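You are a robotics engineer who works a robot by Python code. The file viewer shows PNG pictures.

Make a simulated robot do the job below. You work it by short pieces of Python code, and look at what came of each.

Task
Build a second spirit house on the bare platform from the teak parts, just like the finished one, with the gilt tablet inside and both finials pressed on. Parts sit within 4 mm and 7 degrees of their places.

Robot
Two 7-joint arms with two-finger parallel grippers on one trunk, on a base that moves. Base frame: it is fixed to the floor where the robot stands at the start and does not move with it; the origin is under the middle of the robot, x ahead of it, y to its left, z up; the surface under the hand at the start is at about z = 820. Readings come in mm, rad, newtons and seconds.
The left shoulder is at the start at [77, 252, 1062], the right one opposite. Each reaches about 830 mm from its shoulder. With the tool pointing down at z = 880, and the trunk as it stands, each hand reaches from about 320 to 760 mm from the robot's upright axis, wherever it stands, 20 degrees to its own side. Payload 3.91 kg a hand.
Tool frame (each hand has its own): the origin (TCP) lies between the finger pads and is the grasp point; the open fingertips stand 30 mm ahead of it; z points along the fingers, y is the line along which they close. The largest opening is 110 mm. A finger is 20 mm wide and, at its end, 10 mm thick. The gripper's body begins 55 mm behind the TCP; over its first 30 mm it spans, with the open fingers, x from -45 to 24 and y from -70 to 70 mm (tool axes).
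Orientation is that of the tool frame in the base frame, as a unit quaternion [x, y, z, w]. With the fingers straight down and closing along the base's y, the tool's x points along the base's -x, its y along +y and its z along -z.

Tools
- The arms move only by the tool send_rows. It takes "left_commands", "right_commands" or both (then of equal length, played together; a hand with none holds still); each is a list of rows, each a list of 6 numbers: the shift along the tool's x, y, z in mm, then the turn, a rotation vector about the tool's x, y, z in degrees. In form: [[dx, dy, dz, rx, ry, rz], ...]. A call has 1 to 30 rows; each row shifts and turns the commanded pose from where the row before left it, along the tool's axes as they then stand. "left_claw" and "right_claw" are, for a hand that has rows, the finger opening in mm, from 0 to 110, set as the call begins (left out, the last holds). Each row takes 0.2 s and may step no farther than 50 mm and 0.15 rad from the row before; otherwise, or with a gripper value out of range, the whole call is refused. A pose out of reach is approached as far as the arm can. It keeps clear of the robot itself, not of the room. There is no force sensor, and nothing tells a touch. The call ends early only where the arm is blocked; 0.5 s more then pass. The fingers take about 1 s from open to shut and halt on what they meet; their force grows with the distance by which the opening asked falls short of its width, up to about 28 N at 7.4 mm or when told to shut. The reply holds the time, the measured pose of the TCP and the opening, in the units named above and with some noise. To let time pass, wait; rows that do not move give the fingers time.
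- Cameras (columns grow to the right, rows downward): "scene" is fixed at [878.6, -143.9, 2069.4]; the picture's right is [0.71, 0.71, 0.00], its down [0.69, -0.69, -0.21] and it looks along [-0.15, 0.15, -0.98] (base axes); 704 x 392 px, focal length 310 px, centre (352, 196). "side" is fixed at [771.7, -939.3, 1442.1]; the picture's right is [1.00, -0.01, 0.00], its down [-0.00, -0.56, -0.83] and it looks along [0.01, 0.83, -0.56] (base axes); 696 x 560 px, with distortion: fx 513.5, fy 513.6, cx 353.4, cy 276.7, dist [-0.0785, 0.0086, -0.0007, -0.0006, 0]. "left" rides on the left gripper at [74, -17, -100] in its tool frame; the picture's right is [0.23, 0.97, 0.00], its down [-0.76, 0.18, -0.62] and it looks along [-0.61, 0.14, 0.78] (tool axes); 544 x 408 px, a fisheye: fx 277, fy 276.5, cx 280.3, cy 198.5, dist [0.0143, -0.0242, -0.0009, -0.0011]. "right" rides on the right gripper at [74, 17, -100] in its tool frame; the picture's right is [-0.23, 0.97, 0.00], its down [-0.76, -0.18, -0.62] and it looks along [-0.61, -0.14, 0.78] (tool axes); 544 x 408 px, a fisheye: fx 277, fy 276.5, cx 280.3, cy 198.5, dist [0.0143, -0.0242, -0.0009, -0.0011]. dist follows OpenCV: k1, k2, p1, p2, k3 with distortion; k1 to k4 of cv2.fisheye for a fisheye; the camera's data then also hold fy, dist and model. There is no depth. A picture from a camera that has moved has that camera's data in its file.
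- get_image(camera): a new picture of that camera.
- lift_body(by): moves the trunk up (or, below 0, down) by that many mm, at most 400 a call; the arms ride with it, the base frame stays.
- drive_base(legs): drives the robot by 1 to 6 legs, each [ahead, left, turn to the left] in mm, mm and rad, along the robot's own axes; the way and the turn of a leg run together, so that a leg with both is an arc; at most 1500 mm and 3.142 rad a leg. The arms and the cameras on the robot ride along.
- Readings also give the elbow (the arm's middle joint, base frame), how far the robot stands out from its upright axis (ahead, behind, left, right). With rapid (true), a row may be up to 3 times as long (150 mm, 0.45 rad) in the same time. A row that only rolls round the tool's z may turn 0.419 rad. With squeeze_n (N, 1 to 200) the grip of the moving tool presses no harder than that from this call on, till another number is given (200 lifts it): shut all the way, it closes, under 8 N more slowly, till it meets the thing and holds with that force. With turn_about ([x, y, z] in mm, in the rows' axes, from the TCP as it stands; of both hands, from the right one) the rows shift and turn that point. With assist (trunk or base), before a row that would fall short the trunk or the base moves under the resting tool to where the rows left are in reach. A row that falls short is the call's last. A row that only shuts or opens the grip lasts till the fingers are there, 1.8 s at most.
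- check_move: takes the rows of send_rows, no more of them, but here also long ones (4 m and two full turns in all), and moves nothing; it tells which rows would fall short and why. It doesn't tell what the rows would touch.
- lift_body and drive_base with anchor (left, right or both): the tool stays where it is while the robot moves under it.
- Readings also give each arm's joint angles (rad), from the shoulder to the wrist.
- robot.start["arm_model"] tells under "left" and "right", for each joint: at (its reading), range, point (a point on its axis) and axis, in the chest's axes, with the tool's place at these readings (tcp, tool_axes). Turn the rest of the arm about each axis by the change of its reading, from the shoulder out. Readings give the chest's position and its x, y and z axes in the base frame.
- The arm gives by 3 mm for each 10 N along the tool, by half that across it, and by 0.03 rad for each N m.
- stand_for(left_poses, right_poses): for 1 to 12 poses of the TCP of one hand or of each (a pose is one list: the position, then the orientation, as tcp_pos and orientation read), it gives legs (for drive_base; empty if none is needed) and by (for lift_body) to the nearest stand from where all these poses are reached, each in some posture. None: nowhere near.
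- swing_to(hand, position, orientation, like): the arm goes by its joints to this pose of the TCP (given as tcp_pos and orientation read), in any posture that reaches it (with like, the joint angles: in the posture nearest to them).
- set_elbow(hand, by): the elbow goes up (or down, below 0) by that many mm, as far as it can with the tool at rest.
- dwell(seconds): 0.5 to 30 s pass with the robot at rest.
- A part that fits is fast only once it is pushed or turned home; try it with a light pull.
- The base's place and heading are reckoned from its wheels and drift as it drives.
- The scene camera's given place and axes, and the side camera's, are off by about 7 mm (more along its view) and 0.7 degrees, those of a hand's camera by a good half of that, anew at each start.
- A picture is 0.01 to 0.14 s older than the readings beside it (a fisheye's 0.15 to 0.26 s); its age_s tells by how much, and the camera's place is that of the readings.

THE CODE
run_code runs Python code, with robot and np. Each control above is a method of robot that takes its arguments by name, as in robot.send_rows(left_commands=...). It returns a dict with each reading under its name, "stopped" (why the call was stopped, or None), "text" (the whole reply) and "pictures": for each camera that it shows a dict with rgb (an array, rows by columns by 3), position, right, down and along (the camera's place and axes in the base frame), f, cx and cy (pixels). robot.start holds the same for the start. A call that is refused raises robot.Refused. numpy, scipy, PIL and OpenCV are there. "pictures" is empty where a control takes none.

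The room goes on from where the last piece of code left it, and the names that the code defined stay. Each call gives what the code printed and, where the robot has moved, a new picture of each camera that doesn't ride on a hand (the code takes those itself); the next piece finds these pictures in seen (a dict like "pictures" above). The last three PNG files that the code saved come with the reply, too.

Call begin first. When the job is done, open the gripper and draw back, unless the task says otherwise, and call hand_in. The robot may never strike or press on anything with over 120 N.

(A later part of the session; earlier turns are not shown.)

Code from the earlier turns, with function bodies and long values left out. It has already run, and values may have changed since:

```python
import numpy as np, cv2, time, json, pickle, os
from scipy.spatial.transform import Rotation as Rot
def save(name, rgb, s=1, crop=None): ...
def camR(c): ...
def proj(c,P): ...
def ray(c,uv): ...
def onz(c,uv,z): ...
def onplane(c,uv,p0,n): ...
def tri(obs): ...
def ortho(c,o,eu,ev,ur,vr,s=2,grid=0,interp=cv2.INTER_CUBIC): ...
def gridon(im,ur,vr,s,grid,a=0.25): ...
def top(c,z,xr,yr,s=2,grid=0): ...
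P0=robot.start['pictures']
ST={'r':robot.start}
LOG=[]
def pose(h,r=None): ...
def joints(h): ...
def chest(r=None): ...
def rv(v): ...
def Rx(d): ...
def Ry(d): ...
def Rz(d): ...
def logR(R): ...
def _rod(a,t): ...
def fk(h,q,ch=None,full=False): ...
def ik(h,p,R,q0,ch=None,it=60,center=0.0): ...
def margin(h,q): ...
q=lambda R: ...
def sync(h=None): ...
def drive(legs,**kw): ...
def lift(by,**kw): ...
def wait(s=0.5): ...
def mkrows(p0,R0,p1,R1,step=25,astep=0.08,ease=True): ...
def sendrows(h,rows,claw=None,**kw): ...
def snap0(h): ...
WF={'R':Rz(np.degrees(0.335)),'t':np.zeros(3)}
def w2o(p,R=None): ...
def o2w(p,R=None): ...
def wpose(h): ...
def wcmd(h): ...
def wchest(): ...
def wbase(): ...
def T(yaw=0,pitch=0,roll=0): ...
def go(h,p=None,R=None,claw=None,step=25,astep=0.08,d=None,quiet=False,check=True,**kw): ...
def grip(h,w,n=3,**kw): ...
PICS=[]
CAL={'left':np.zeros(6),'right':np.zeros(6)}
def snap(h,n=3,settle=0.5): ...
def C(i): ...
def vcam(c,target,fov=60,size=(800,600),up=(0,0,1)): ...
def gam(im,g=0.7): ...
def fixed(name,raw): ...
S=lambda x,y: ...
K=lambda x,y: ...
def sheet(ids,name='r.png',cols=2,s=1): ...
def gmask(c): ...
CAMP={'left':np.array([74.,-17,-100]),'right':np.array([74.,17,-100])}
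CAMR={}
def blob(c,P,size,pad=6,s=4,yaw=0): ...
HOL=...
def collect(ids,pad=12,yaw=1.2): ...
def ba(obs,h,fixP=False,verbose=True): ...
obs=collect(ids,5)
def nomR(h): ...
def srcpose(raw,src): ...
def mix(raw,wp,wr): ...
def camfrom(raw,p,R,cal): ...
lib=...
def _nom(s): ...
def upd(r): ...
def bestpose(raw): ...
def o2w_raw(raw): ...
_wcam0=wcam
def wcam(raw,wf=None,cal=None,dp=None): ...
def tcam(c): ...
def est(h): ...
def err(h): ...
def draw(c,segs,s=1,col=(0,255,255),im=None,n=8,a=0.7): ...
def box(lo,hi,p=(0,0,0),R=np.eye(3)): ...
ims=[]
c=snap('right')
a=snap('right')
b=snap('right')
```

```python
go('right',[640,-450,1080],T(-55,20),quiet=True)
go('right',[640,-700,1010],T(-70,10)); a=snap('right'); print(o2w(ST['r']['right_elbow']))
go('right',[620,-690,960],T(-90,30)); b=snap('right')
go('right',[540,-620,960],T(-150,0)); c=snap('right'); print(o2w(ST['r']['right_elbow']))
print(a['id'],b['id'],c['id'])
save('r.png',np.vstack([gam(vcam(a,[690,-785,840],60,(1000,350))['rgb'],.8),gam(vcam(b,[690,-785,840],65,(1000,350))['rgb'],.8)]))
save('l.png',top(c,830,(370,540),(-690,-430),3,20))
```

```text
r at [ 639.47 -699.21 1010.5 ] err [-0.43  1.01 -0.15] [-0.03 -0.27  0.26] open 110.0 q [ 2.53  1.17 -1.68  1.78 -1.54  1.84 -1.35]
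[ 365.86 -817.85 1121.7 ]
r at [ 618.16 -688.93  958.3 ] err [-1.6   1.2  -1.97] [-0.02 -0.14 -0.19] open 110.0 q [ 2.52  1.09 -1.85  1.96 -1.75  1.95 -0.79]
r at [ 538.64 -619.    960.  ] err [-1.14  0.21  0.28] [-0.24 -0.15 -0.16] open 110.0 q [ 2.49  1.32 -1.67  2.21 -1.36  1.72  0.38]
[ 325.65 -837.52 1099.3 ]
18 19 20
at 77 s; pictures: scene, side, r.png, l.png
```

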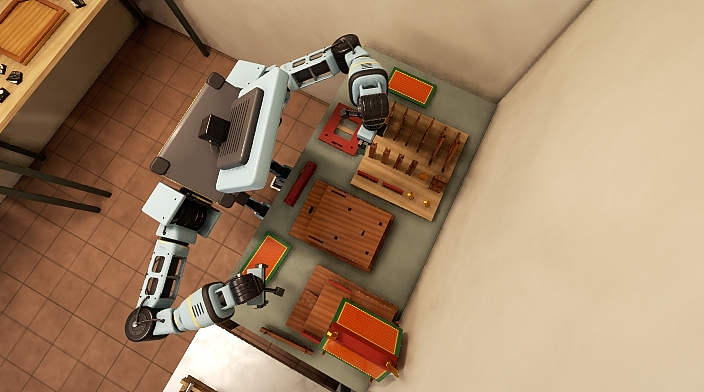

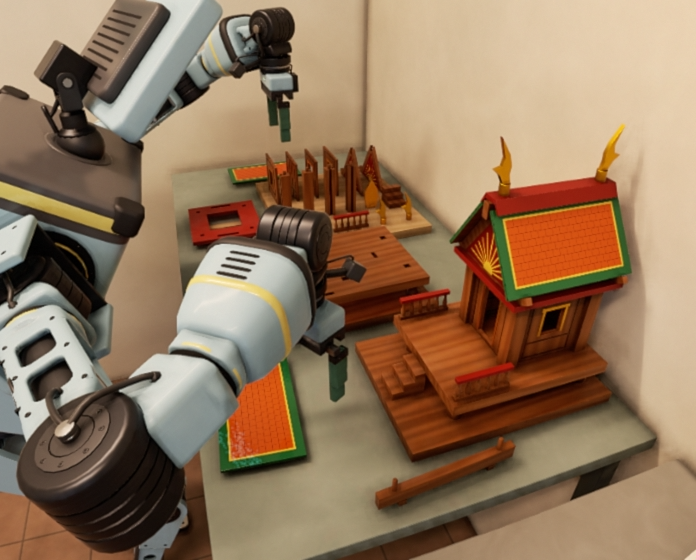

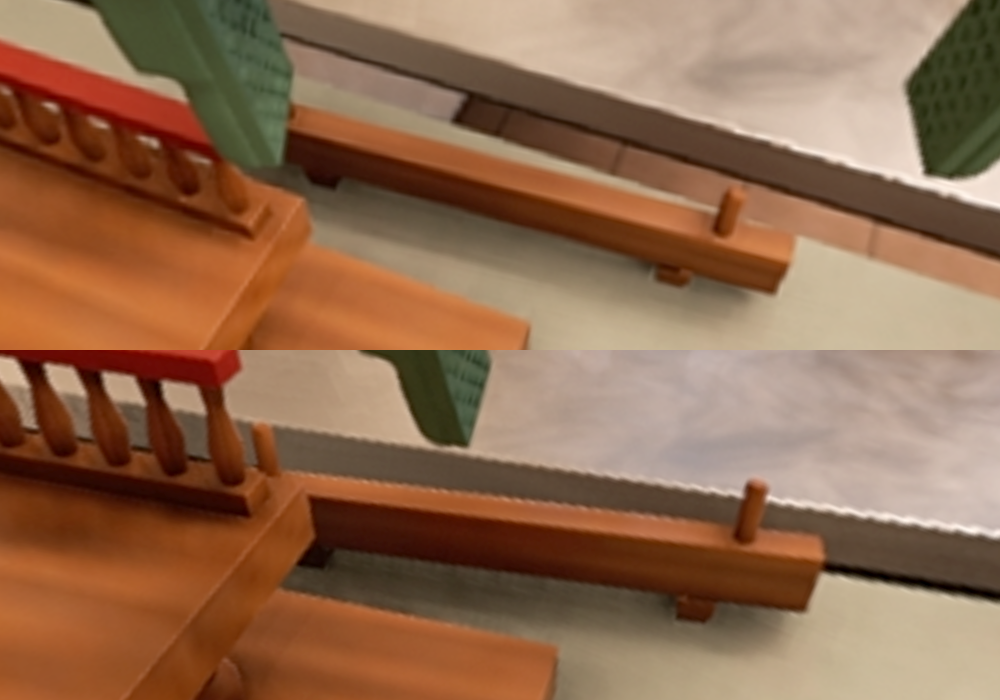

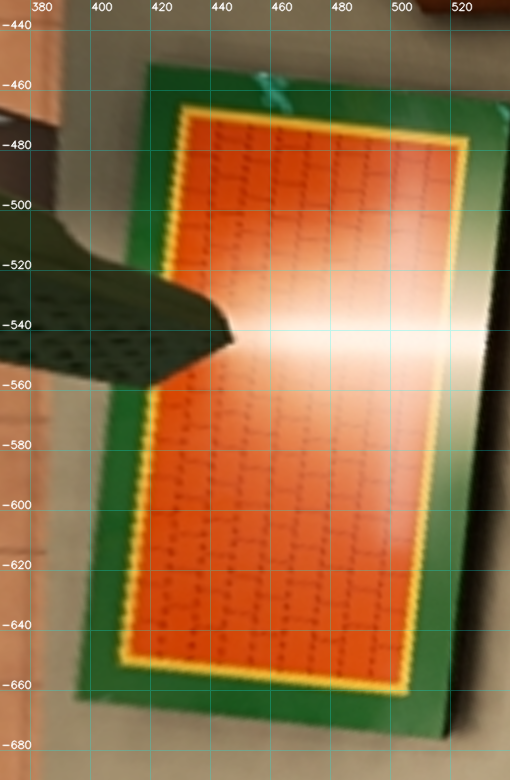

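```python
go('right',[560,-620,980],T(-100,0),quiet=True)
go('right',[500,-440,960],T(-100,40),quiet=True)
go('right',[480,-440,905],T(-100,55)); a=snap('right'); print(a['position'],o2w(ST['r']['right_elbow']))
print(a['id'])
save('r.png',gam(vcam(a,[470,-540,830],60,(1100,500))['rgb'],.6))
save('s.png',gam(P0['side']['rgb'],.7),5,(170,150,330,260))
```

```text
r at [ 479.67 -438.9   903.8 ] err [-1.35  1.33 -1.21] [ 0.12 -0.06 -0.05] open 110.0 q [ 2.57  0.13 -2.12  2.1  -1.06  1.86  0.33]
[ 517.92 -313.32  901.05] [ 530.32 -539.76 1187.2 ]
21
at 85 s; pictures: scene, side, r.png, s.png
```

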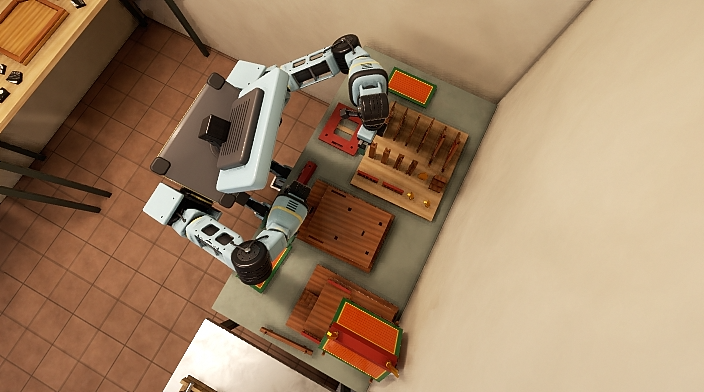

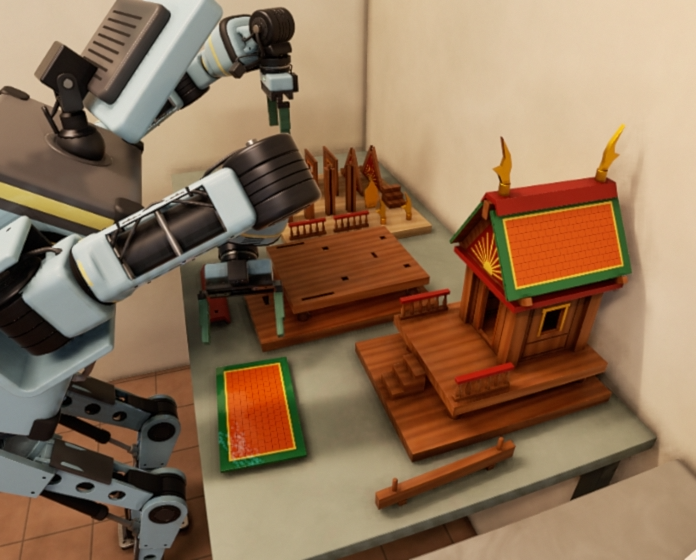

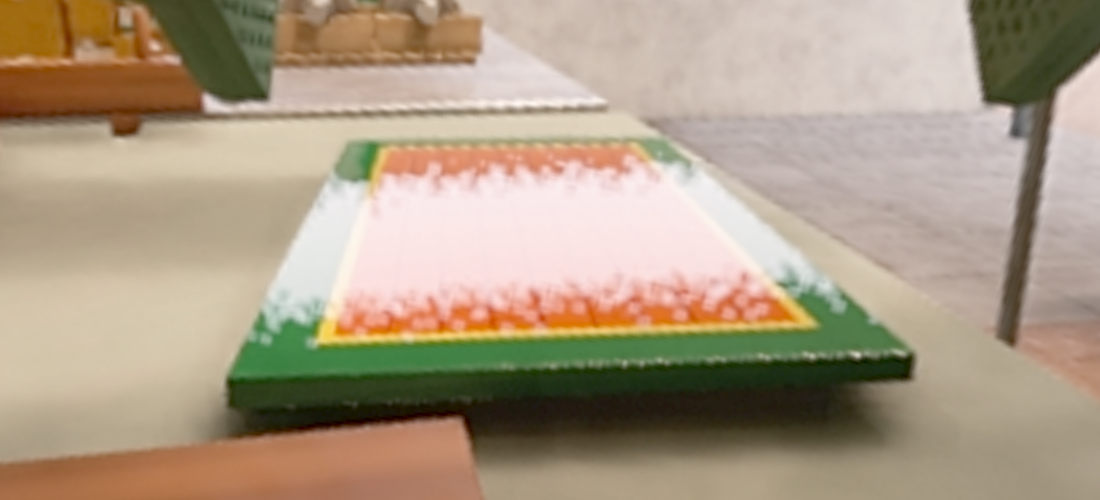

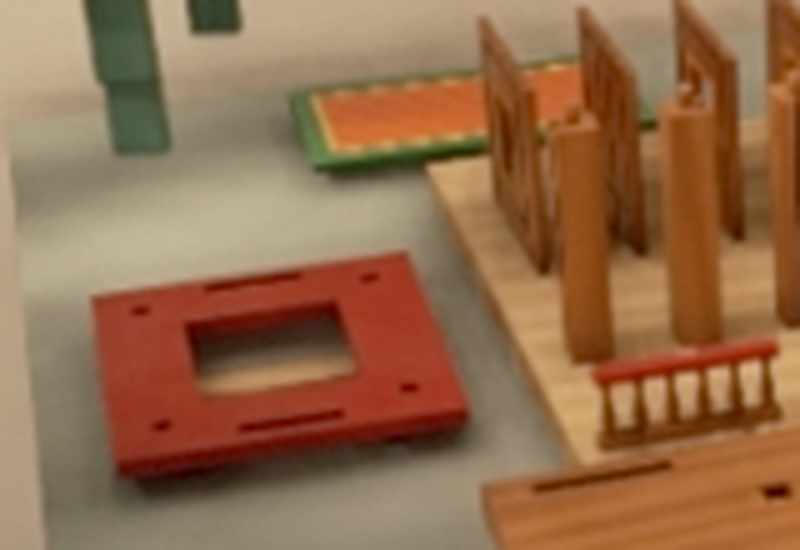

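```python
go('right',[500,-480,1000],T(-100,30),quiet=True)
go('right',[560,-600,1050],T(-60,0))
L=[]
for p,R in [([660,-240,1040],T(0)),([660,-270,1010],T(-35)),([620,-270,990],T(0,25)),([690,-270,1010],T(45)),([700,-270,1010],T(90)),([660,-270,1010],T(135)),([650,-270,1010],T(180)),([680,-260,1010],T(90,-15))]:
    try:
        go('left',p,R); L.append(snap('left')['id'])
    except RuntimeError as e: print(e)
print(L)
o=collect(L,12); print(len(o))
HOL0={k:(v[0].copy(),v[1]) for k,v in HOL.items()}
ba(o,'left',verbose=False); obsL=collect(L,5); ba(obsL,'left')
```

```text
r at [ 559.41 -600.39 1050.9 ] err [-1.45 -0.14  0.35] [-0.04 -0.21  0.11] open 110.0 q [ 2.73  1.16 -1.69  2.03 -1.16  1.84 -1.18]
l at [ 660.06 -238.57 1041.3 ] err [0.43 0.61 1.3 ] [ 0.04  0.08 -0.01] open 110.3 q [ 2.48  0.26 -1.54  1.46 -1.25  1.72 -1.91]
l at [ 659.61 -269.97 1010.3 ] err [ 0.19 -0.09  0.83] [ 0.13  0.08 -0.03] open 110.3 q [ 2.39  0.18 -1.51  1.43 -1.33  1.72 -2.48]
l at [ 620.48 -268.63  991.9 ] err [0.49 1.48 1.09] [-0.04 -0.29  0.03] open 110.3 q [ 2.5   0.26 -1.62  1.92 -1.67  1.53 -1.48]
l at [ 690.44 -270.22 1009.1 ] err [ 0.69 -0.5   0.32] [ 0.15 -0.11 -0.05] open 110.3 q [ 2.41  0.14 -1.56  1.29 -1.32  1.69 -1.19]
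l at [ 700.93 -269.   1012.3 ] err [0.84 1.85 2.7 ] [-0.16 -0.23 -0.05] open 110.3 q [ 2.47  0.13 -1.64  1.23 -1.25  1.65 -0.46]
l at [ 661.61 -269.08 1011.1 ] err [0.38 1.01 1.5 ] [-0.03 -0.07  0.11] open 110.3 q [ 2.53  0.18 -1.68  1.43 -1.19  1.59  0.45]
l at [ 651.28 -268.34 1011.5 ] err [1.06 1.71 1.38] [ 0.09 -0.21  0.14] open 110.3 q [ 2.58  0.18 -1.76  1.48 -1.12  1.52  1.24]
l at [ 680.27 -259.58 1011.2 ] err [0.8  1.3  1.46] [-0.41 -0.11 -0.15] open 110.3 q [ 2.38  0.33 -1.52  1.48 -1.25  1.47 -0.39]
[22, 23, 24, 25, 26, 27, 28, 29]
27
code10:24: RuntimeWarning: invalid value encountered in sqrt
  print('cal',CAL[h],'rms',np.sqrt((res**2).mean()),len(obs), 'sd',np.sqrt(np.diag(np.linalg.inv(s.jac.T@s.jac)))[:9]*0.4)
cal [ 0.25  0.92  1.03  0.93 -0.93  1.61] rms 0.417955318494356 29 sd [0.98 1.33 1.16 4.73 4.69 4.13 1.04 0.86 1.13]
22 FL(0.0,-0.1) FR(-0.1,0.1) BL(-0.1,-0.0) TB(-0.0,-0.1)
23 FL(0.3,-0.4) FR(0.1,-0.3) BL(0.1,-0.1) TB(0.3,-0.3)
24 FL(-0.5,0.1) BL(-0.5,-0.3) TB(-0.2,0.5) RL(-0.2,-0.3)
25 FL(1.0,0.6) BL(0.1,0.5) BR(0.0,-0.0) RL(0.5,1.0)
26 FL(-0.5,-0.7) TB(-0.2,-0.5)
27 FL(-0.5,-0.3) FR(-0.9,-0.3) RL(-0.6,-0.4) RR(0.0,-0.0)
28 FL(0.5,0.4) FR(0.4,0.4) RL(0.5,1.3)
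29 FL(0.2,0.0) FR(0.3,0.0) TB(0.3,0.3) RL(-0.3,0.1)
BL [ 812.82 -240.75  896.87] [11.83 11.94]
BR [ 780.75 -354.69  939.45] [11.67 11.55]
FL [ 683.04 -241.76  897.88] [12.16 12.15]
FR [ 684.11 -360.17  898.21] [12.05 12.05]
RL [ 618.29 -205.64  897.44] [59.73  7.28]
RR [ 709.78 -320.53 1082.82] [60.16  6.95]
TB [ 767.26 -300.14  898.38] [ 7.39 20.07]
at 118 s; pictures: scene, side
```

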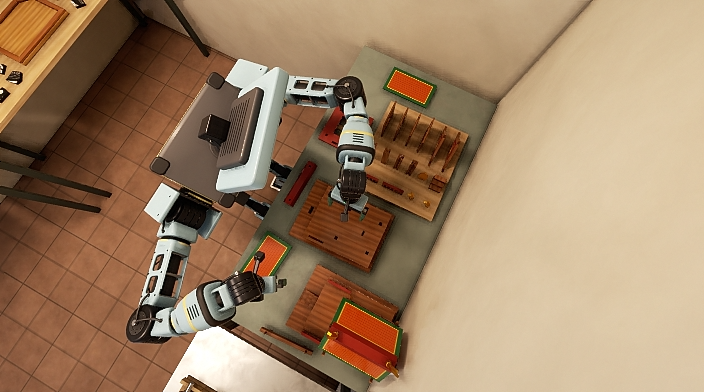

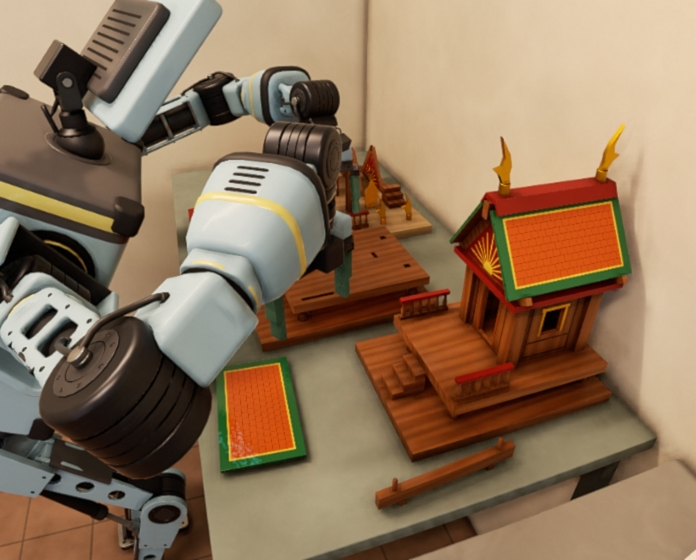

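```python
for k in ('BR','RR'): HOL[k]=HOL0[k]
L=[]
for p,R in [([690,-60,1040],T(90,0)),([800,-40,1030],T(90,10)),([760,20,1040],T(30,10)),([700,20,1030],T(0,0)),([770,20,1030],T(0,0)),([810,-30,1030],T(0,25)),([700,150,1040],T(0,15)),([790,150,1040],T(0,20)),([730,130,1040],T(180,0))]:
    try:
        go('left',p,R,quiet=True); L.append(snap('left')['id']); print(L[-1],*err('left'))
    except RuntimeError as e: print(e)
sheet(L,cols=3)
```

```text
30 [0.51 0.65 1.47] [-0.1  -0.39 -0.06]
31 [1.38 2.33 2.1 ] [-0.24 -0.07  0.31]
32 [-0.2   1.96  1.91] [-0.26 -0.15  0.41]
33 [0.88 1.47 0.26] [-0.02 -0.11  0.17]
34 [ 1.05  1.64 -0.07] [ 0.04 -0.11  0.19]
35 [0.23 1.24 0.91] [-0.37 -0.1   0.16]
36 [-0.43  2.06  0.49] [ 0.11 -0.2   0.09]
37 [-0.05  2.44  1.43] [0.04 0.07 0.11]
38 [-0.45  1.21  0.48] [ 0.06 -0.15 -0.02]
at 149 s; pictures: scene, side, r.png
```

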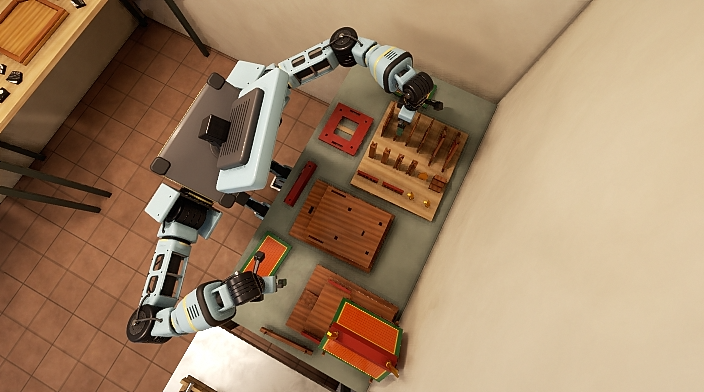

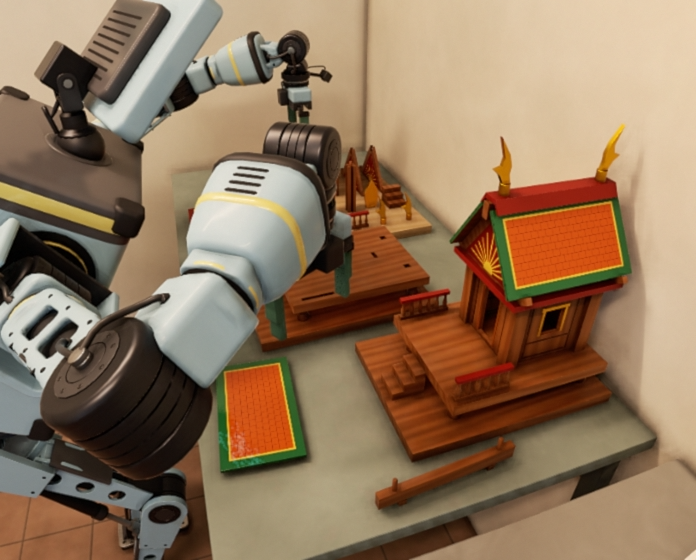

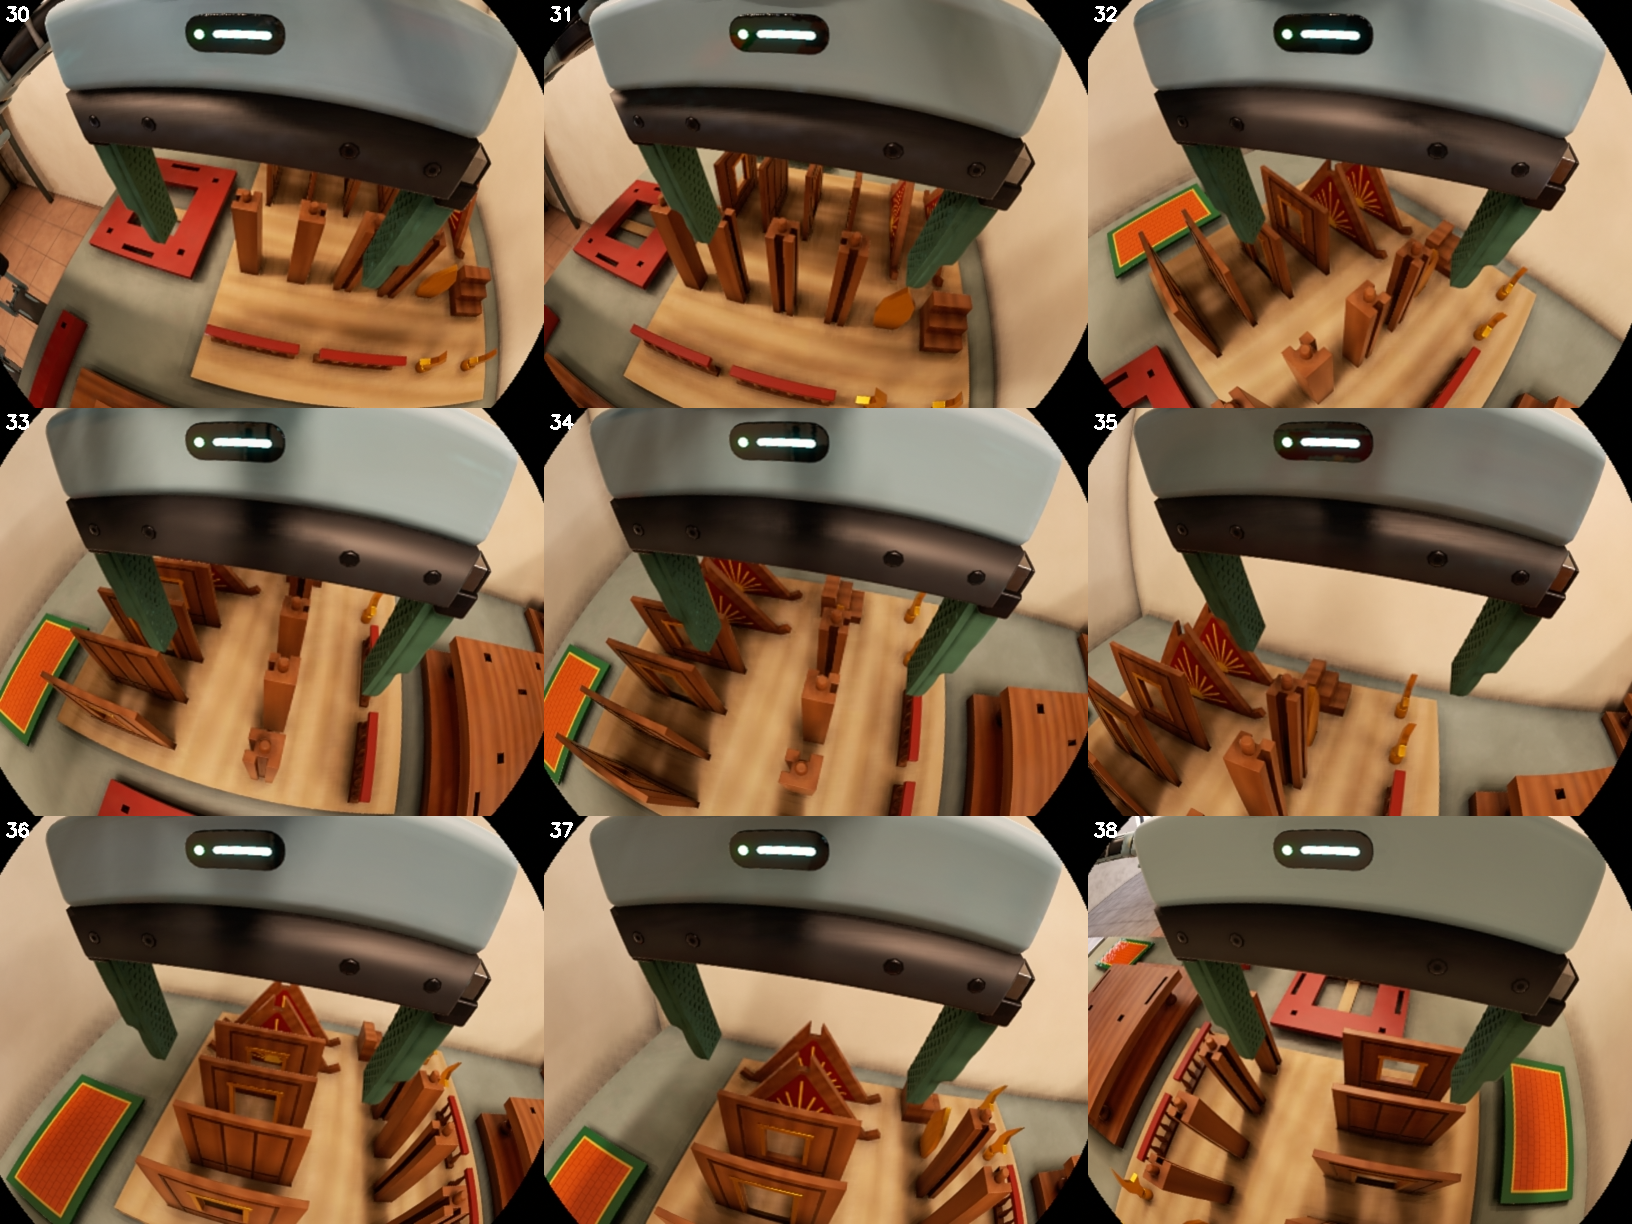

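```python
def feat(c,P,fov=25,size=(400,400),g=.75,up=(0,0,1)):
    return gam(vcam(c,P,fov,size,up)['rgb'],g)
save('r.png',np.vstack([gam(top(C(i),955,(620,900),(-30,50),4,10),.75) for i in (33,34,31,30)]))
save('l.png',np.hstack([feat(C(31),[790,10,900],50,(700,600)),feat(C(38),[700,10,900],50,(700,600))]))
```

```text
at 149 s; pictures: r.png, l.png
```

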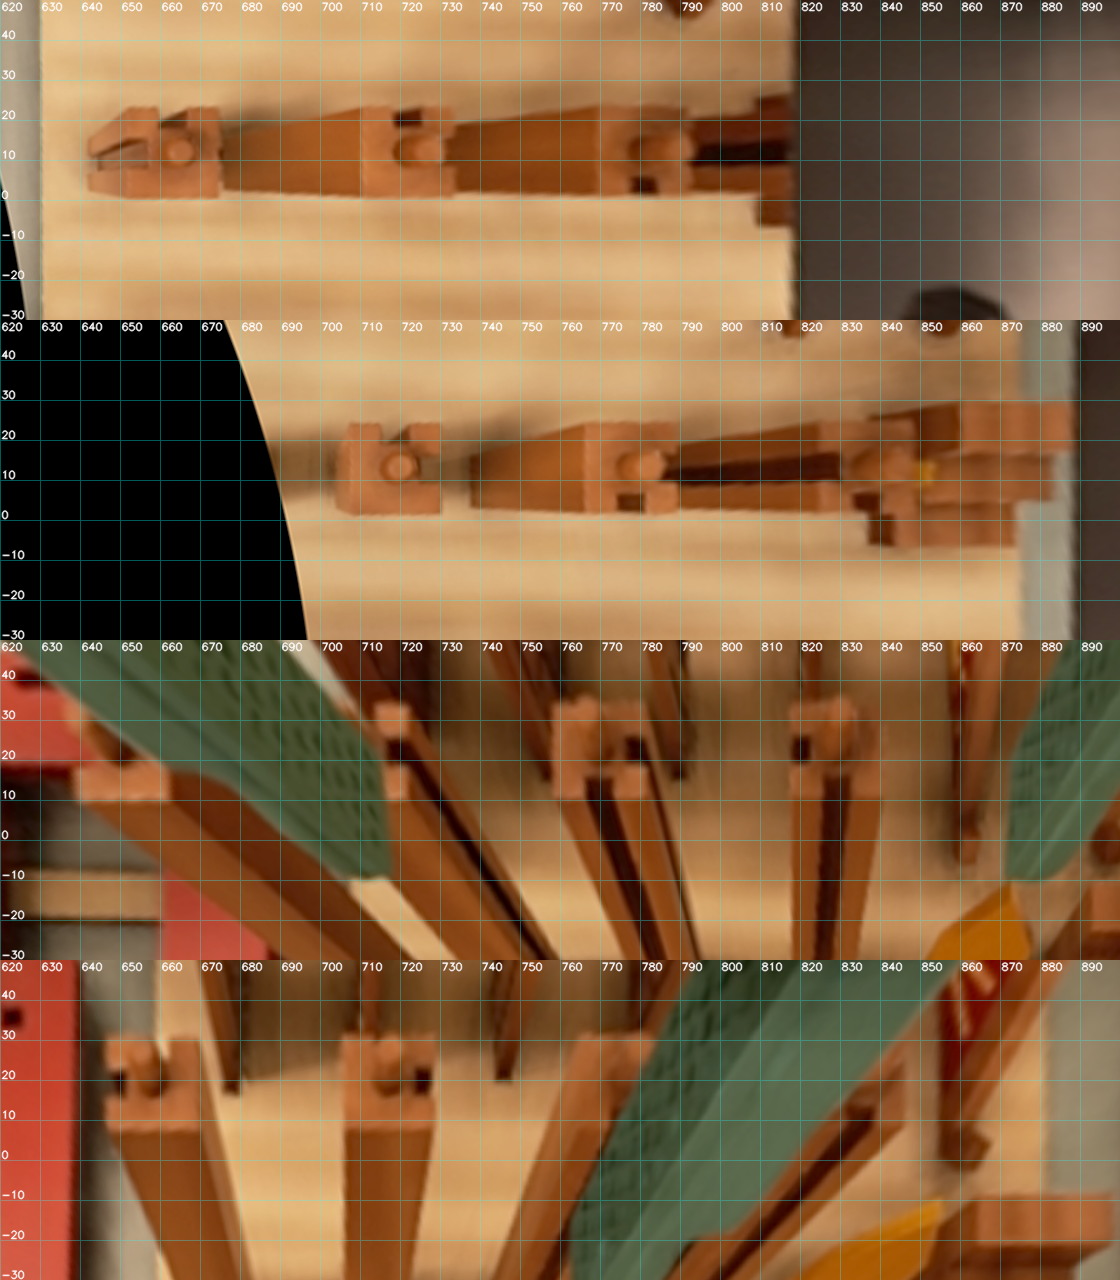

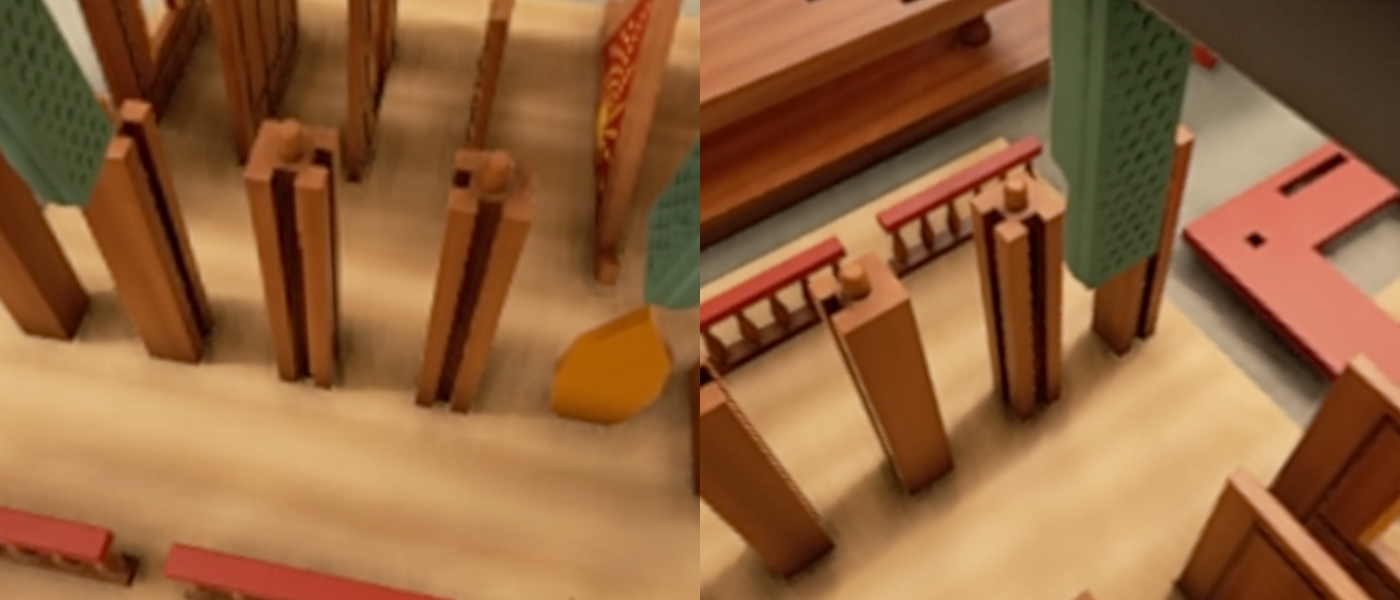

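```python
lib = r'''
def _ears(P):
    P=np.asarray(P,float); idx=list(range(len(P))); out=[]
    cr=lambda a,b,c:(b[0]-a[0])*(c[1]-a[1])-(b[1]-a[1])*(c[0]-a[0])
    if sum(cr(P[0],P[i],P[i+1]) for i in range(1,len(P)-1))<0: idx=idx[::-1]
    g=0
    while len(idx)>3 and g<999:
        g+=1
        for k in range(len(idx)):
            a,b,c=idx[k-1],idx[k],idx[(k+1)%len(idx)]
            if cr(P[a],P[b],P[c])<=1e-9: continue
            if any(cr(P[a],P[b],P[j])>=0 and cr(P[b],P[c],P[j])>=0 and cr(P[c],P[a],P[j])>=0 for j in idx if j not in(a,b,c)): continue
            out.append((a,b,c)); idx.pop(k); break
        else: break
    out+=[(idx[0],idx[k],idx[k+1]) for k in range(1,len(idx)-1)]
    return out
class Sol:
    def __init__(s,V,E,poly=None,use=True): s.V=np.asarray(V,float); s.E=E; s.poly=poly; s.use=use
    def tf(s,p=(0,0,0),R=None): return Sol((s.V if R is None else s.V@np.asarray(R).T)+np.asarray(p,float),s.E,s.poly,s.use)
    def tris(s):
        if s.poly is None: return np.zeros((0,3,3))
        n=len(s.poly); F=_ears(s.poly); F=F+[(a+n,b+n,c+n) for a,b,c in F]
        for i in range(n): j=(i+1)%n; F+=[(i,j,j+n),(i,j+n,i+n)]
        return s.V[np.array(F)]
def prism(poly,a,b,ax=2,use=True,edges='abs'):
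    poly=np.asarray(poly,float); n=len(poly)
    V=np.vstack([np.insert(poly,ax,a,axis=1),np.insert(poly,ax,b,axis=1)]); E=[]
    if 'a' in edges: E+=[(i,(i+1)%n) for i in range(n)]
    if 'b' in edges: E+=[(i+n,(i+1)%n+n) for i in range(n)]
    if 's' in edges: E+=[(i,i+n) for i in range(n)]
    return Sol(V,E,poly,use)
def rect(a,b,c=(0,0)): return [(c[0]-a/2,c[1]-b/2),(c[0]+a/2,c[1]-b/2),(c[0]+a/2,c[1]+b/2),(c[0]-a/2,c[1]+b/2)]
def bx(a,b,z0,z1,c=(0,0),**k): return prism(rect(a,b,c),z0,z1,**k)
def flat(poly,z,ax=2,closed=True):
    n=len(poly); return Sol(np.insert(np.asarray(poly,float),ax,z,axis=1),[(i,(i+1)%n) for i in range(n if closed else n-1)])
def circ(r,n=12,c=(0,0)): return [(c[0]+r*np.cos(t),c[1]+r*np.sin(t)) for t in np.arange(n)*2*np.pi/n]
def tfs(S,p=(0,0,0),R=None): return [s.tf(p,R) for s in S]
def occ(S): return [Sol(s.V,s.E,s.poly,False) for s in S]
def segs(S,all=False):
    return np.concatenate([s.V[np.array(s.E)] for s in S if (s.use or all) and len(s.E)])
def hidden(o,P,TR,eps=0.6):
    if len(TR)==0: return np.zeros(len(P),bool)
    D=P-o; L=np.linalg.norm(D,axis=1); D=D/L[:,None]
    e1=TR[:,1]-TR[:,0]; e2=TR[:,2]-TR[:,0]; s=o-TR[:,0]; n=np.cross(e1,e2); q=np.cross(s,e1); w=np.cross(e2,s)
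    det=-D@n.T; det=np.where(np.abs(det)<1e-9,1e-9,det)
    u=(D@w.T)/det; v=(D@q.T)/det; t=np.einsum('ij,ij->i',e2,q)[None]/det
    return ((u>=-1e-9)&(v>=-1e-9)&(u+v<=1+1e-9)&(t>1)&(t<L[:,None]-eps)).any(1)
def alltris(S): return np.concatenate([s.tris() for s in S])
def samples(c,S,px=3,end=1.5,TR=None,mask=True,all=False):
    G=segs(S,all); TR=alltris(S) if TR is None else TR
    uv=proj(c,G); L=np.linalg.norm(uv[:,1]-uv[:,0],axis=1); L=np.clip(L,0,900); I=[];Tt=[]
    for i,l in enumerate(L):
        if l<2*end+.5: continue
        n=max(1,int((l-2*end)/px)); I+=[i]*n; Tt+=list(end/l+(np.arange(n)+.5)/n*(1-2*end/l))
    I=np.array(I,int); Tt=np.array(Tt)
    if len(I)==0: return I,Tt,np.zeros((0,2)),np.zeros((0,2))
    P=G[I,0]+(G[I,1]-G[I,0])*Tt[:,None]; p=proj(c,P); H,Wd=c['rgb'].shape[:2]
    ok=(p[:,0]>3)&(p[:,0]<Wd-4)&(p[:,1]>3)&(p[:,1]<H-4)&((P-c['position'])@c['along']>5)
    if mask:
        m=c.get('mask'); 
        if m is None: m=c['mask']=gmask(c)
        ok[ok]&=m[p[ok,1].astype(int),p[ok,0].astype(int)]>0
    ok[ok]&=~hidden(c['position'],P[ok],TR)
    I,Tt,P,p=I[ok],Tt[ok],P[ok],p[ok]
    d=proj(c,P+(G[I,1]-G[I,0])*1e-3)-p; d/=np.linalg.norm(d,axis=1)[:,None]+1e-12
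    return I,Tt,p,np.stack([-d[:,1],d[:,0]],1)
def edgefind(c,p,n,r,thr=5):
    if len(p)==0: return np.zeros(0),np.zeros(0)
    im=c.get('fim')
    if im is None: im=c['fim']=(255*(c['rgb'].astype(np.float32)/255)**c.get('gamma',1.0)).astype(np.float32)
    s=np.arange(-r-1,r+1.01,.25); t=np.stack([n[:,1],-n[:,0]],1); pr=0
    for k in(-1,0,1):
        q=(p[:,None]+s[None,:,None]*n[:,None]+k*t[:,None]).astype(np.float32)
        pr=pr+cv2.remap(im,q[...,0],q[...,1],cv2.INTER_CUBIC)/3
    g=np.linalg.norm(pr[:,4:]-pr[:,:-4],axis=2); s=s[2:-2]
    pk=(g[:,1:-1]>=g[:,:-2])&(g[:,1:-1]>g[:,2:]); sc=np.where(pk,np.sqrt(g[:,1:-1])*np.exp(-.5*(s[1:-1]/(0.8*r))**2),0)
    k=sc.argmax(1)+1; a=np.arange(len(p)); g0,g1,g2=g[a,k-1],g[a,k],g[a,k+1]
    off=s[k]+.25*np.clip(.5*(g0-g2)/(g0-2*g1+g2-1e-9),-1,1)
    w=np.where((sc.max(1)>0)&(g1>thr),np.minimum(1,g1/25),0)
    return off,w
def moved(c,d):
    e=dict(c); R=rv(d[3:6]/1000); o=c.get('tp',c['position']); e['position']=o+d[:3]+R@(c['position']-o)
    for k in('right','down','along'): e[k]=R@c[k]
    return e
def recal(c,k):
    e=dict(c); R=camR(c); e['position']=c['position']+R@k[:3]; R=R@rv(k[3:6]/1000); e['right'],e['down'],e['along']=R.T; return e
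class P_(dict):
    __getattr__=dict.__getitem__
def fit(cams,model,p0,sd,rs=(5,3,2,1.5),camsd=(0.4,1.0),cal=False,px=3,verbose=True,thr=5,sig=1.0):
    "p0: dict of values; sd: dict of prior sd for the free ones"
    ks=list(sd); x0=np.array([p0[k] for k in ks],float); S0=np.array([sd[k] for k in ks],float); nk=len(ks); nc=len(cams)
    csd=[np.array([camsd[0]]*3+[camsd[1]]*3)*c.get('loose',1) for c in cams] if camsd else []
    hs=['left','right'] if cal else []
    xp=np.r_[x0,np.zeros(6*len(csd)+6*len(hs))]; SD=np.concatenate([S0]+csd+[np.array([3,3,3,7,7,7.])]*len(hs)); x=xp.copy()
    par=lambda x:P_({**p0,**dict(zip(ks,x[:nk]))})
    def cam(x,j):
        c=cams[j]
        if cal and c['raw']['cam'] in hs: o=nk+6*len(csd)+6*hs.index(c['raw']['cam']); c=recal(c,x[o:o+6])
        return moved(c,x[nk+6*j:nk+6*j+6]) if camsd else c
    for c in cams:
        if 'mask' not in c: c['mask']=gmask(c)
        edgefind(c,np.array([[9.,9]]),np.array([[1.,0]]),1)
    for r in rs:
        S=model(par(x)); TR=alltris(S); M=[]
        for j in range(nc):
            c=cam(x,j); I,Tt,p,n=samples(c,S,px,TR=TR); off,w=edgefind(c,p,n,r,thr); k=w>0
            M.append((I[k],Tt[k],p[k]+n[k]*off[k,None],n[k],w[k]))
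        def res1(G,c,m):
            I,Tt,q,n,w=m; return ((proj(c,G[I,0]+(G[I,1]-G[I,0])*Tt[:,None])-q)*n).sum(1)
        W=np.concatenate([m[4] for m in M]); st=np.r_[0,np.cumsum([len(m[0]) for m in M])]
        for it in range(4):
            G=segs(model(par(x))); cs=[cam(x,j) for j in range(nc)]
            f=np.concatenate([res1(G,cs[j],M[j]) for j in range(nc)])
            if it in(0,2):
                J=np.zeros((len(f),len(x)))
                for i in range(len(x)):
                    y=x.copy(); y[i]+=0.01
                    if i<nk: G2=segs(model(par(y))); J[:,i]=(np.concatenate([res1(G2,cs[j],M[j]) for j in range(nc)])-f)/.01
                    else:
                        for j in ([(i-nk)//6] if i<nk+6*len(csd) else range(nc)): J[st[j]:st[j+1],i]=(res1(G,cam(y,j),M[j])-f[st[j]:st[j+1]])/.01
            w=W/(1+(f/(0.3*r))**2)/sig**2
            A=J.T@(J*w[:,None])+np.diag(1/SD**2); x=x-np.linalg.solve(A,J.T@(w*f)+(x-xp)/SD**2)
    cov=np.linalg.inv(A); out=par(x); FIT['cams']=[cam(x,j) for j in range(nc)]; FIT['S']=model(out); FIT['dp']=x[nk:nk+6*len(csd)].reshape(-1,6); FIT['cal']=x[nk+6*len(csd):].reshape(-1,6); FIT['sd']=dict(zip(ks,np.sqrt(np.diag(cov))[:nk])); FIT['med']=np.median(np.abs(f)); FIT['n']=len(f)
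    if verbose: print('fit n=%d med=%.2f |'%(len(f),np.median(np.abs(f))),' '.join('%s=%.2f(%.1f)'%(k,x[i],np.sqrt(cov[i,i])) for i,k in enumerate(ks)))
    return out
FIT={}
def overlay(c,S,target=None,fov=None,size=(500,500),up=(0,0,1),g=.75,span=None,col=(0,255,255)):
    G=segs(S)
    if target is None: target=(G.reshape(-1,3).min(0)+G.reshape(-1,3).max(0))/2
    if fov is None:
        span=span or 1.15*np.linalg.norm(np.ptp(G.reshape(-1,3),axis=0)); fov=min(110,2*np.degrees(np.arctan(span/2/np.linalg.norm(target-c['position']))))
    a=np.asarray(target)-c['position']
    if abs(a@up)/np.linalg.norm(a)>.97: up=-c['down']*(-1)
    v=vcam(c,target,fov,size,up); im=gam(v['rgb'],g); I,Tt,p,n=samples(v,S,5,0,mask=False)
    for q in p: cv2.circle(im,(int(q[0]*16),int(q[1]*16)),10,col,-1,cv2.LINE_AA,4)
    return im
def grid(ims,cols=3):
    ims=list(ims)
    while len(ims)%cols: ims.append(ims[0]*0)
    return np.vstack([np.hstack(ims[k:k+cols]) for k in range(0,len(ims),cols)])
'''
open('/workdir/lib6.py','w').write(lib); exec(lib)
def plat_local(p):
    # origin: middle of the four post holes, on the deck
    S=[prism([(p.d0,-p.dw/2),(p.d1,-p.dw/2),(p.d1,p.dw/2),(p.d0,p.dw/2)],-p.dt,0,edges='b')]
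    S+=[flat(rect(p.hs,p.hs,(a*p.pu/2,b*p.pv/2)),0) for a in(-1,1) for b in(-1,1)]
    S+=[flat(rect(p.tw,p.tl,(p.tu,0)),0)]+[flat(rect(p.rl,p.rw,(p.ru,b*p.rv)),0) for b in(-1,1)]
    S+=[prism([(p.b0,-p.bw/2),(p.b1,-p.bw/2),(p.b1,p.bw/2),(p.b0,p.bw/2)],p.bz-16,p.bz,edges='b'),flat(rect(p.sw,p.sl,(p.su,0)),p.bz)]
    return S
plat=lambda p: tfs(plat_local(p),[p.u,p.v,p.z],Rz(p.yaw))
PL=P_(u=748.5,v=-301,z=898,yaw=.8,d0=-177,d1=89,dw=214,dt=16,hs=12,pu=129.5,pv=119.4,tw=7.4,tl=20,tu=19,rl=60,rw=7.3,ru=-129.5,rv=97,b0=-240,b1=100,bw=240,bz=-58,sw=11,sl=28,su=-211)
save('r.png',grid([overlay(C(i),plat(PL),size=(700,560),span=400) for i in(0,22,6,27)],2))
```

```text
at 149 s; pictures: r.png
```

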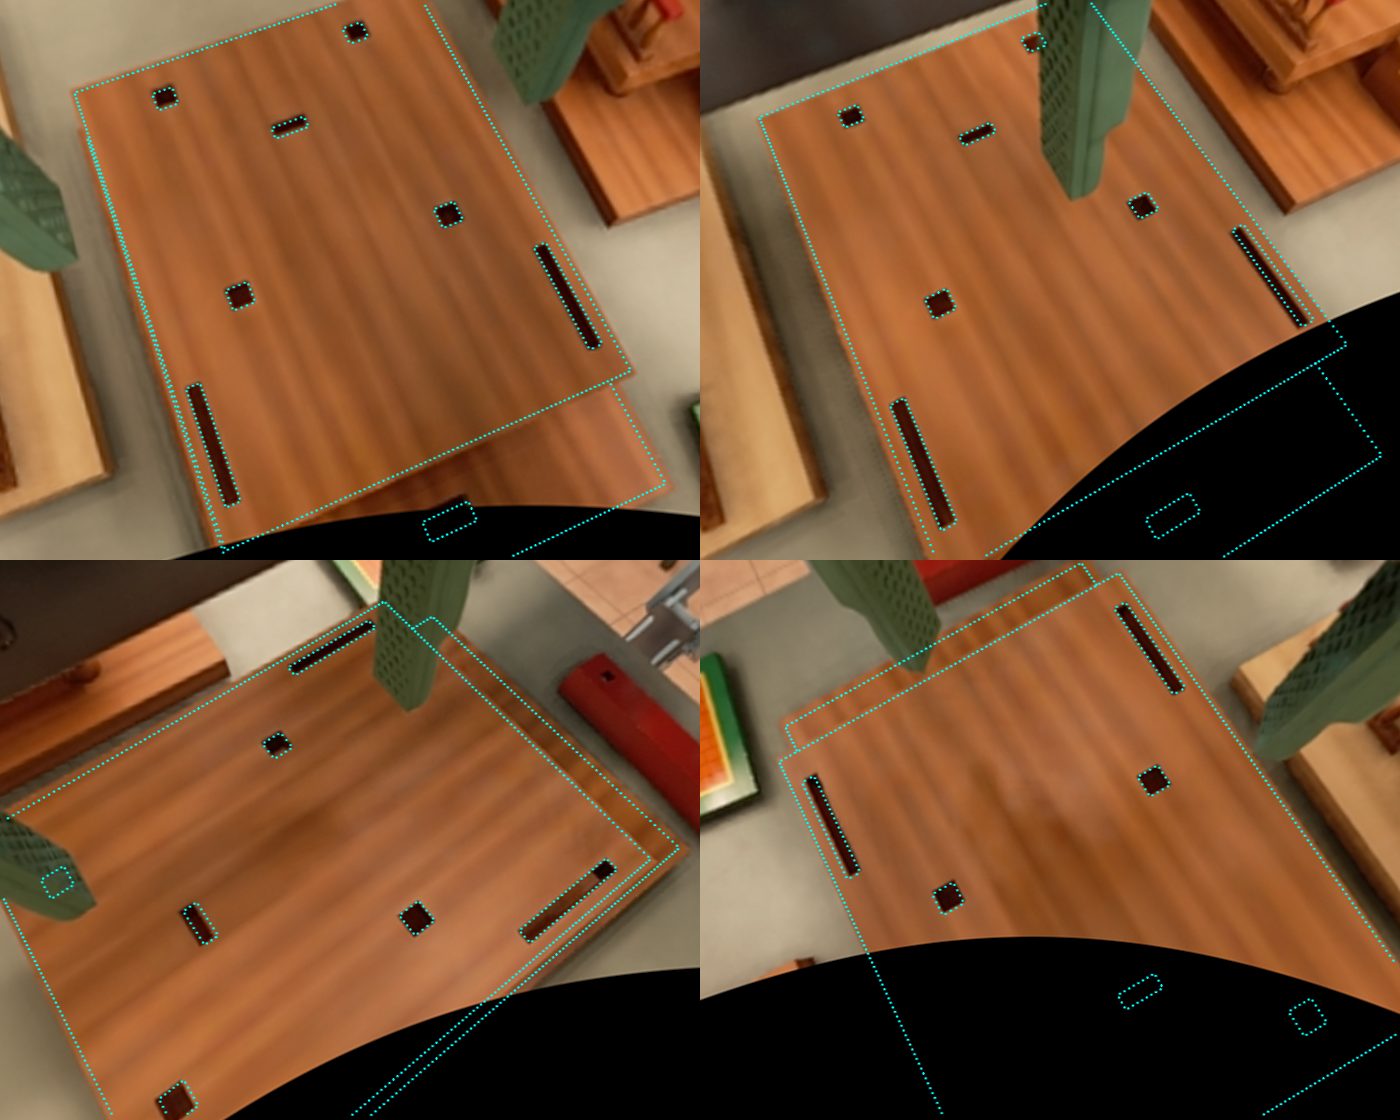

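```python
deck=lambda p: plat(p)[:8]
ids=[0,2,3,4,5,6,7,8,9,10,11,12]+list(range(22,30))
PL.update(dw=217,d0=-177,d1=89)
for rep in range(2):
    PL=fit([C(i) for i in ids],deck,PL,dict(u=3,v=3,z=3,yaw=1,d0=3,d1=3,dw=3,hs=1,pu=2,pv=2,tw=1,tl=1,tu=2,rl=1,rw=1,ru=2,rv=2),rs=(3,2,1.5),cal=True)
    print(FIT['cal'])
    CAL['left']+=FIT['cal'][0]; CAL['right']+=FIT['cal'][1]
print(CAL); print(np.c_[ids,FIT['dp']])
```

```text
fit n=5653 med=0.11 | u=749.19(0.2) v=-300.70(0.2) z=898.10(0.5) yaw=0.91(0.1) d0=-179.88(0.4) d1=89.71(0.2) dw=219.93(0.5) hs=12.64(0.1) pu=130.08(0.3) pv=119.97(0.3) tw=7.70(0.2) tl=20.51(0.4) tu=20.03(0.1) rl=60.59(0.3) rw=7.65(0.1) ru=-130.02(0.3) rv=97.01(0.2)
[[-0.34  1.31 -2.86  1.53  2.49 -5.32]
 [ 1.17  0.63  0.42  4.73 -0.12 -8.6 ]]
fit n=5663 med=0.11 | u=749.34(0.2) v=-300.66(0.2) z=898.10(0.5) yaw=0.96(0.1) d0=-180.20(0.4) d1=89.86(0.2) dw=220.32(0.5) hs=12.67(0.1) pu=130.30(0.3) pv=120.18(0.3) tw=7.73(0.2) tl=20.61(0.4) tu=20.06(0.1) rl=60.73(0.3) rw=7.66(0.1) ru=-130.25(0.3) rv=97.18(0.2)
[[-0.04  0.14 -0.38 -0.01  0.49 -0.71]
 [-0.01  0.18 -0.39  0.07  0.4  -0.67]]
{'left': array([-0.13,  2.38, -2.22,  2.44,  2.05, -4.41]), 'right': array([-0.08,  0.75, -5.98, -1.96, -2.45,  3.95])}
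[[ 0.    0.46 -0.03  0.54 -0.16 -0.74  0.21]
 [ 2.   -0.04 -0.23  0.14 -0.23  0.13 -0.  ]
 [ 3.   -0.15  0.04 -0.06  0.06  0.52 -0.39]
 [ 4.   -0.42 -0.58  0.37 -0.51 -0.13  0.06]
 [ 5.   -0.16  0.09  0.48  0.14  0.56 -0.05]
 [ 6.   -0.37  0.36 -0.45  0.13  0.52 -0.22]
 [ 7.   -0.3   0.19  0.05  0.12  0.22 -0.08]
 [ 8.   -0.44  0.33 -0.23  0.2   0.43 -0.19]
 [ 9.    0.4   0.1  -0.23  0.24 -0.05  0.45]
 [10.    0.05  0.46 -0.3   0.45  0.05  0.02]
 [11.    0.04  0.47 -0.28  0.48 -0.02  0.03]
 [12.    0.04  0.46 -0.27  0.48 -0.03  0.08]
 [22.    0.08  0.09  0.05 -0.04 -0.17  0.43]
 [23.   -0.19  0.07  0.28 -0.1   0.23 -0.28]
 [24.    0.25 -0.63  0.16 -0.52 -0.49  0.31]
 [25.   -0.02  0.64  0.39  0.35  0.22 -0.57]
 [26.    0.76 -0.3  -0.25 -0.25 -0.8   0.  ]
 [27.    0.15 -0.11 -0.47  0.05 -0.09  0.3 ]
 [28.   -0.24 -1.03  0.12 -0.96  0.17  0.11]
 [29.    0.11 -0.4  -0.06 -0.51 -0.   -0.48]]
at 149 s; pictures: none, as the robot has not moved
```

```python
PL.update(d0=-180,d1=90,dw=220,pu=130,pv=120,tu=20,ru=-130,rv=97,hs=12.6,tw=7.6,tl=20.6,rl=60.6,rw=7.6)
PL=fit([C(i) for i in ids],deck,PL,dict(u=3,v=3,z=3,yaw=1),rs=(2,1.5),cal=True)
CAL['left']+=FIT['cal'][0]; CAL['right']+=FIT['cal'][1]; print(CAL)
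# new work frame: origin under the middle of the post holes, z as before
Rn=Rz(PL.yaw); tn=np.array([PL.u,PL.v,0]); Wold={k:v.copy() for k,v in WF.items()}
WF['t']=WF['t']+WF['R']@tn; WF['R']=WF['R']@Rn
for raw in PICS: raw['wf']={k:v.copy() for k,v in WF.items()}
WF0={k:v.copy() for k,v in WF.items()}
old2new=lambda p: Rn.T@(np.asarray(p,float)-tn)
ZD=PL.z; PL.update(u=0,v=0,yaw=0); print(ZD,wbase(),wpose('left')[0],wpose('right')[0])
for p in ([662,12,960],[718,12,960],[774,12,960],[830,12,960],[660,150,940]): print(old2new(p))
def post_local(p,g):
    # z=0 at the shoulder (foot); g: groove sides, e.g. ('-u','+v')
    a=p.ps/2; w=p.gw/2; d=a-p.gd; P=[]
    for k,nm in enumerate(('-v','+u','+v','-u')):
        R=Rz(90*k)[:2,:2]; pts=[(-a,-a)]+([(-w,-a),(-w,-d),(w,-d),(w,-a)] if nm in g else [])
        P+=[R@q for q in pts]
    return [prism(P,0,p.ph),prism(circ(p.pr,8),p.ph,p.ph+p.pl,use=False)]
GR=[('-u','+v'),('+u','+v'),('+u','-v'),('-u','-v')]
def posts(p): return sum([tfs(post_local(p,GR[i]),[p['pu%d'%i],p['pv%d'%i],p.tz],Rz(p.tyaw)) for i in range(4)],[])
TR_=P_(ps=22,gw=7,gd=5,ph=120,pr=3.5,pl=8,tz=845,tyaw=-.7)
for i,uu in enumerate((661,718,774,830)): q=old2new([uu,12.5,0]); TR_['pu%d'%i]=q[0]; TR_['pv%d'%i]=q[1]
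save('r.png',grid([overlay(C(i),posts(TR_),size=(700,500),span=260) for i in(30,31,33,38)],2))
```

```text
fit n=5662 med=0.12 | u=749.21(0.1) v=-300.65(0.2) z=898.25(0.5) yaw=0.94(0.1)
{'left': array([-0.05,  2.27, -2.11,  2.02,  1.61, -4.27]), 'right': array([-0.21,  0.69, -5.85, -2.21, -2.21,  4.53])}
898.2529992135776 [-600.55   40.82   -0.94] [ -12.66  432.4  1041.4 ] [-196.11 -296.71 1048.8 ]
[-82.08 314.04 960.  ]
[-26.09 313.12 960.  ]
[ 29.9  312.21 960.  ]
[ 85.9  311.29 960.  ]
[-81.82 452.05 940.  ]
at 149 s; pictures: r.png
```

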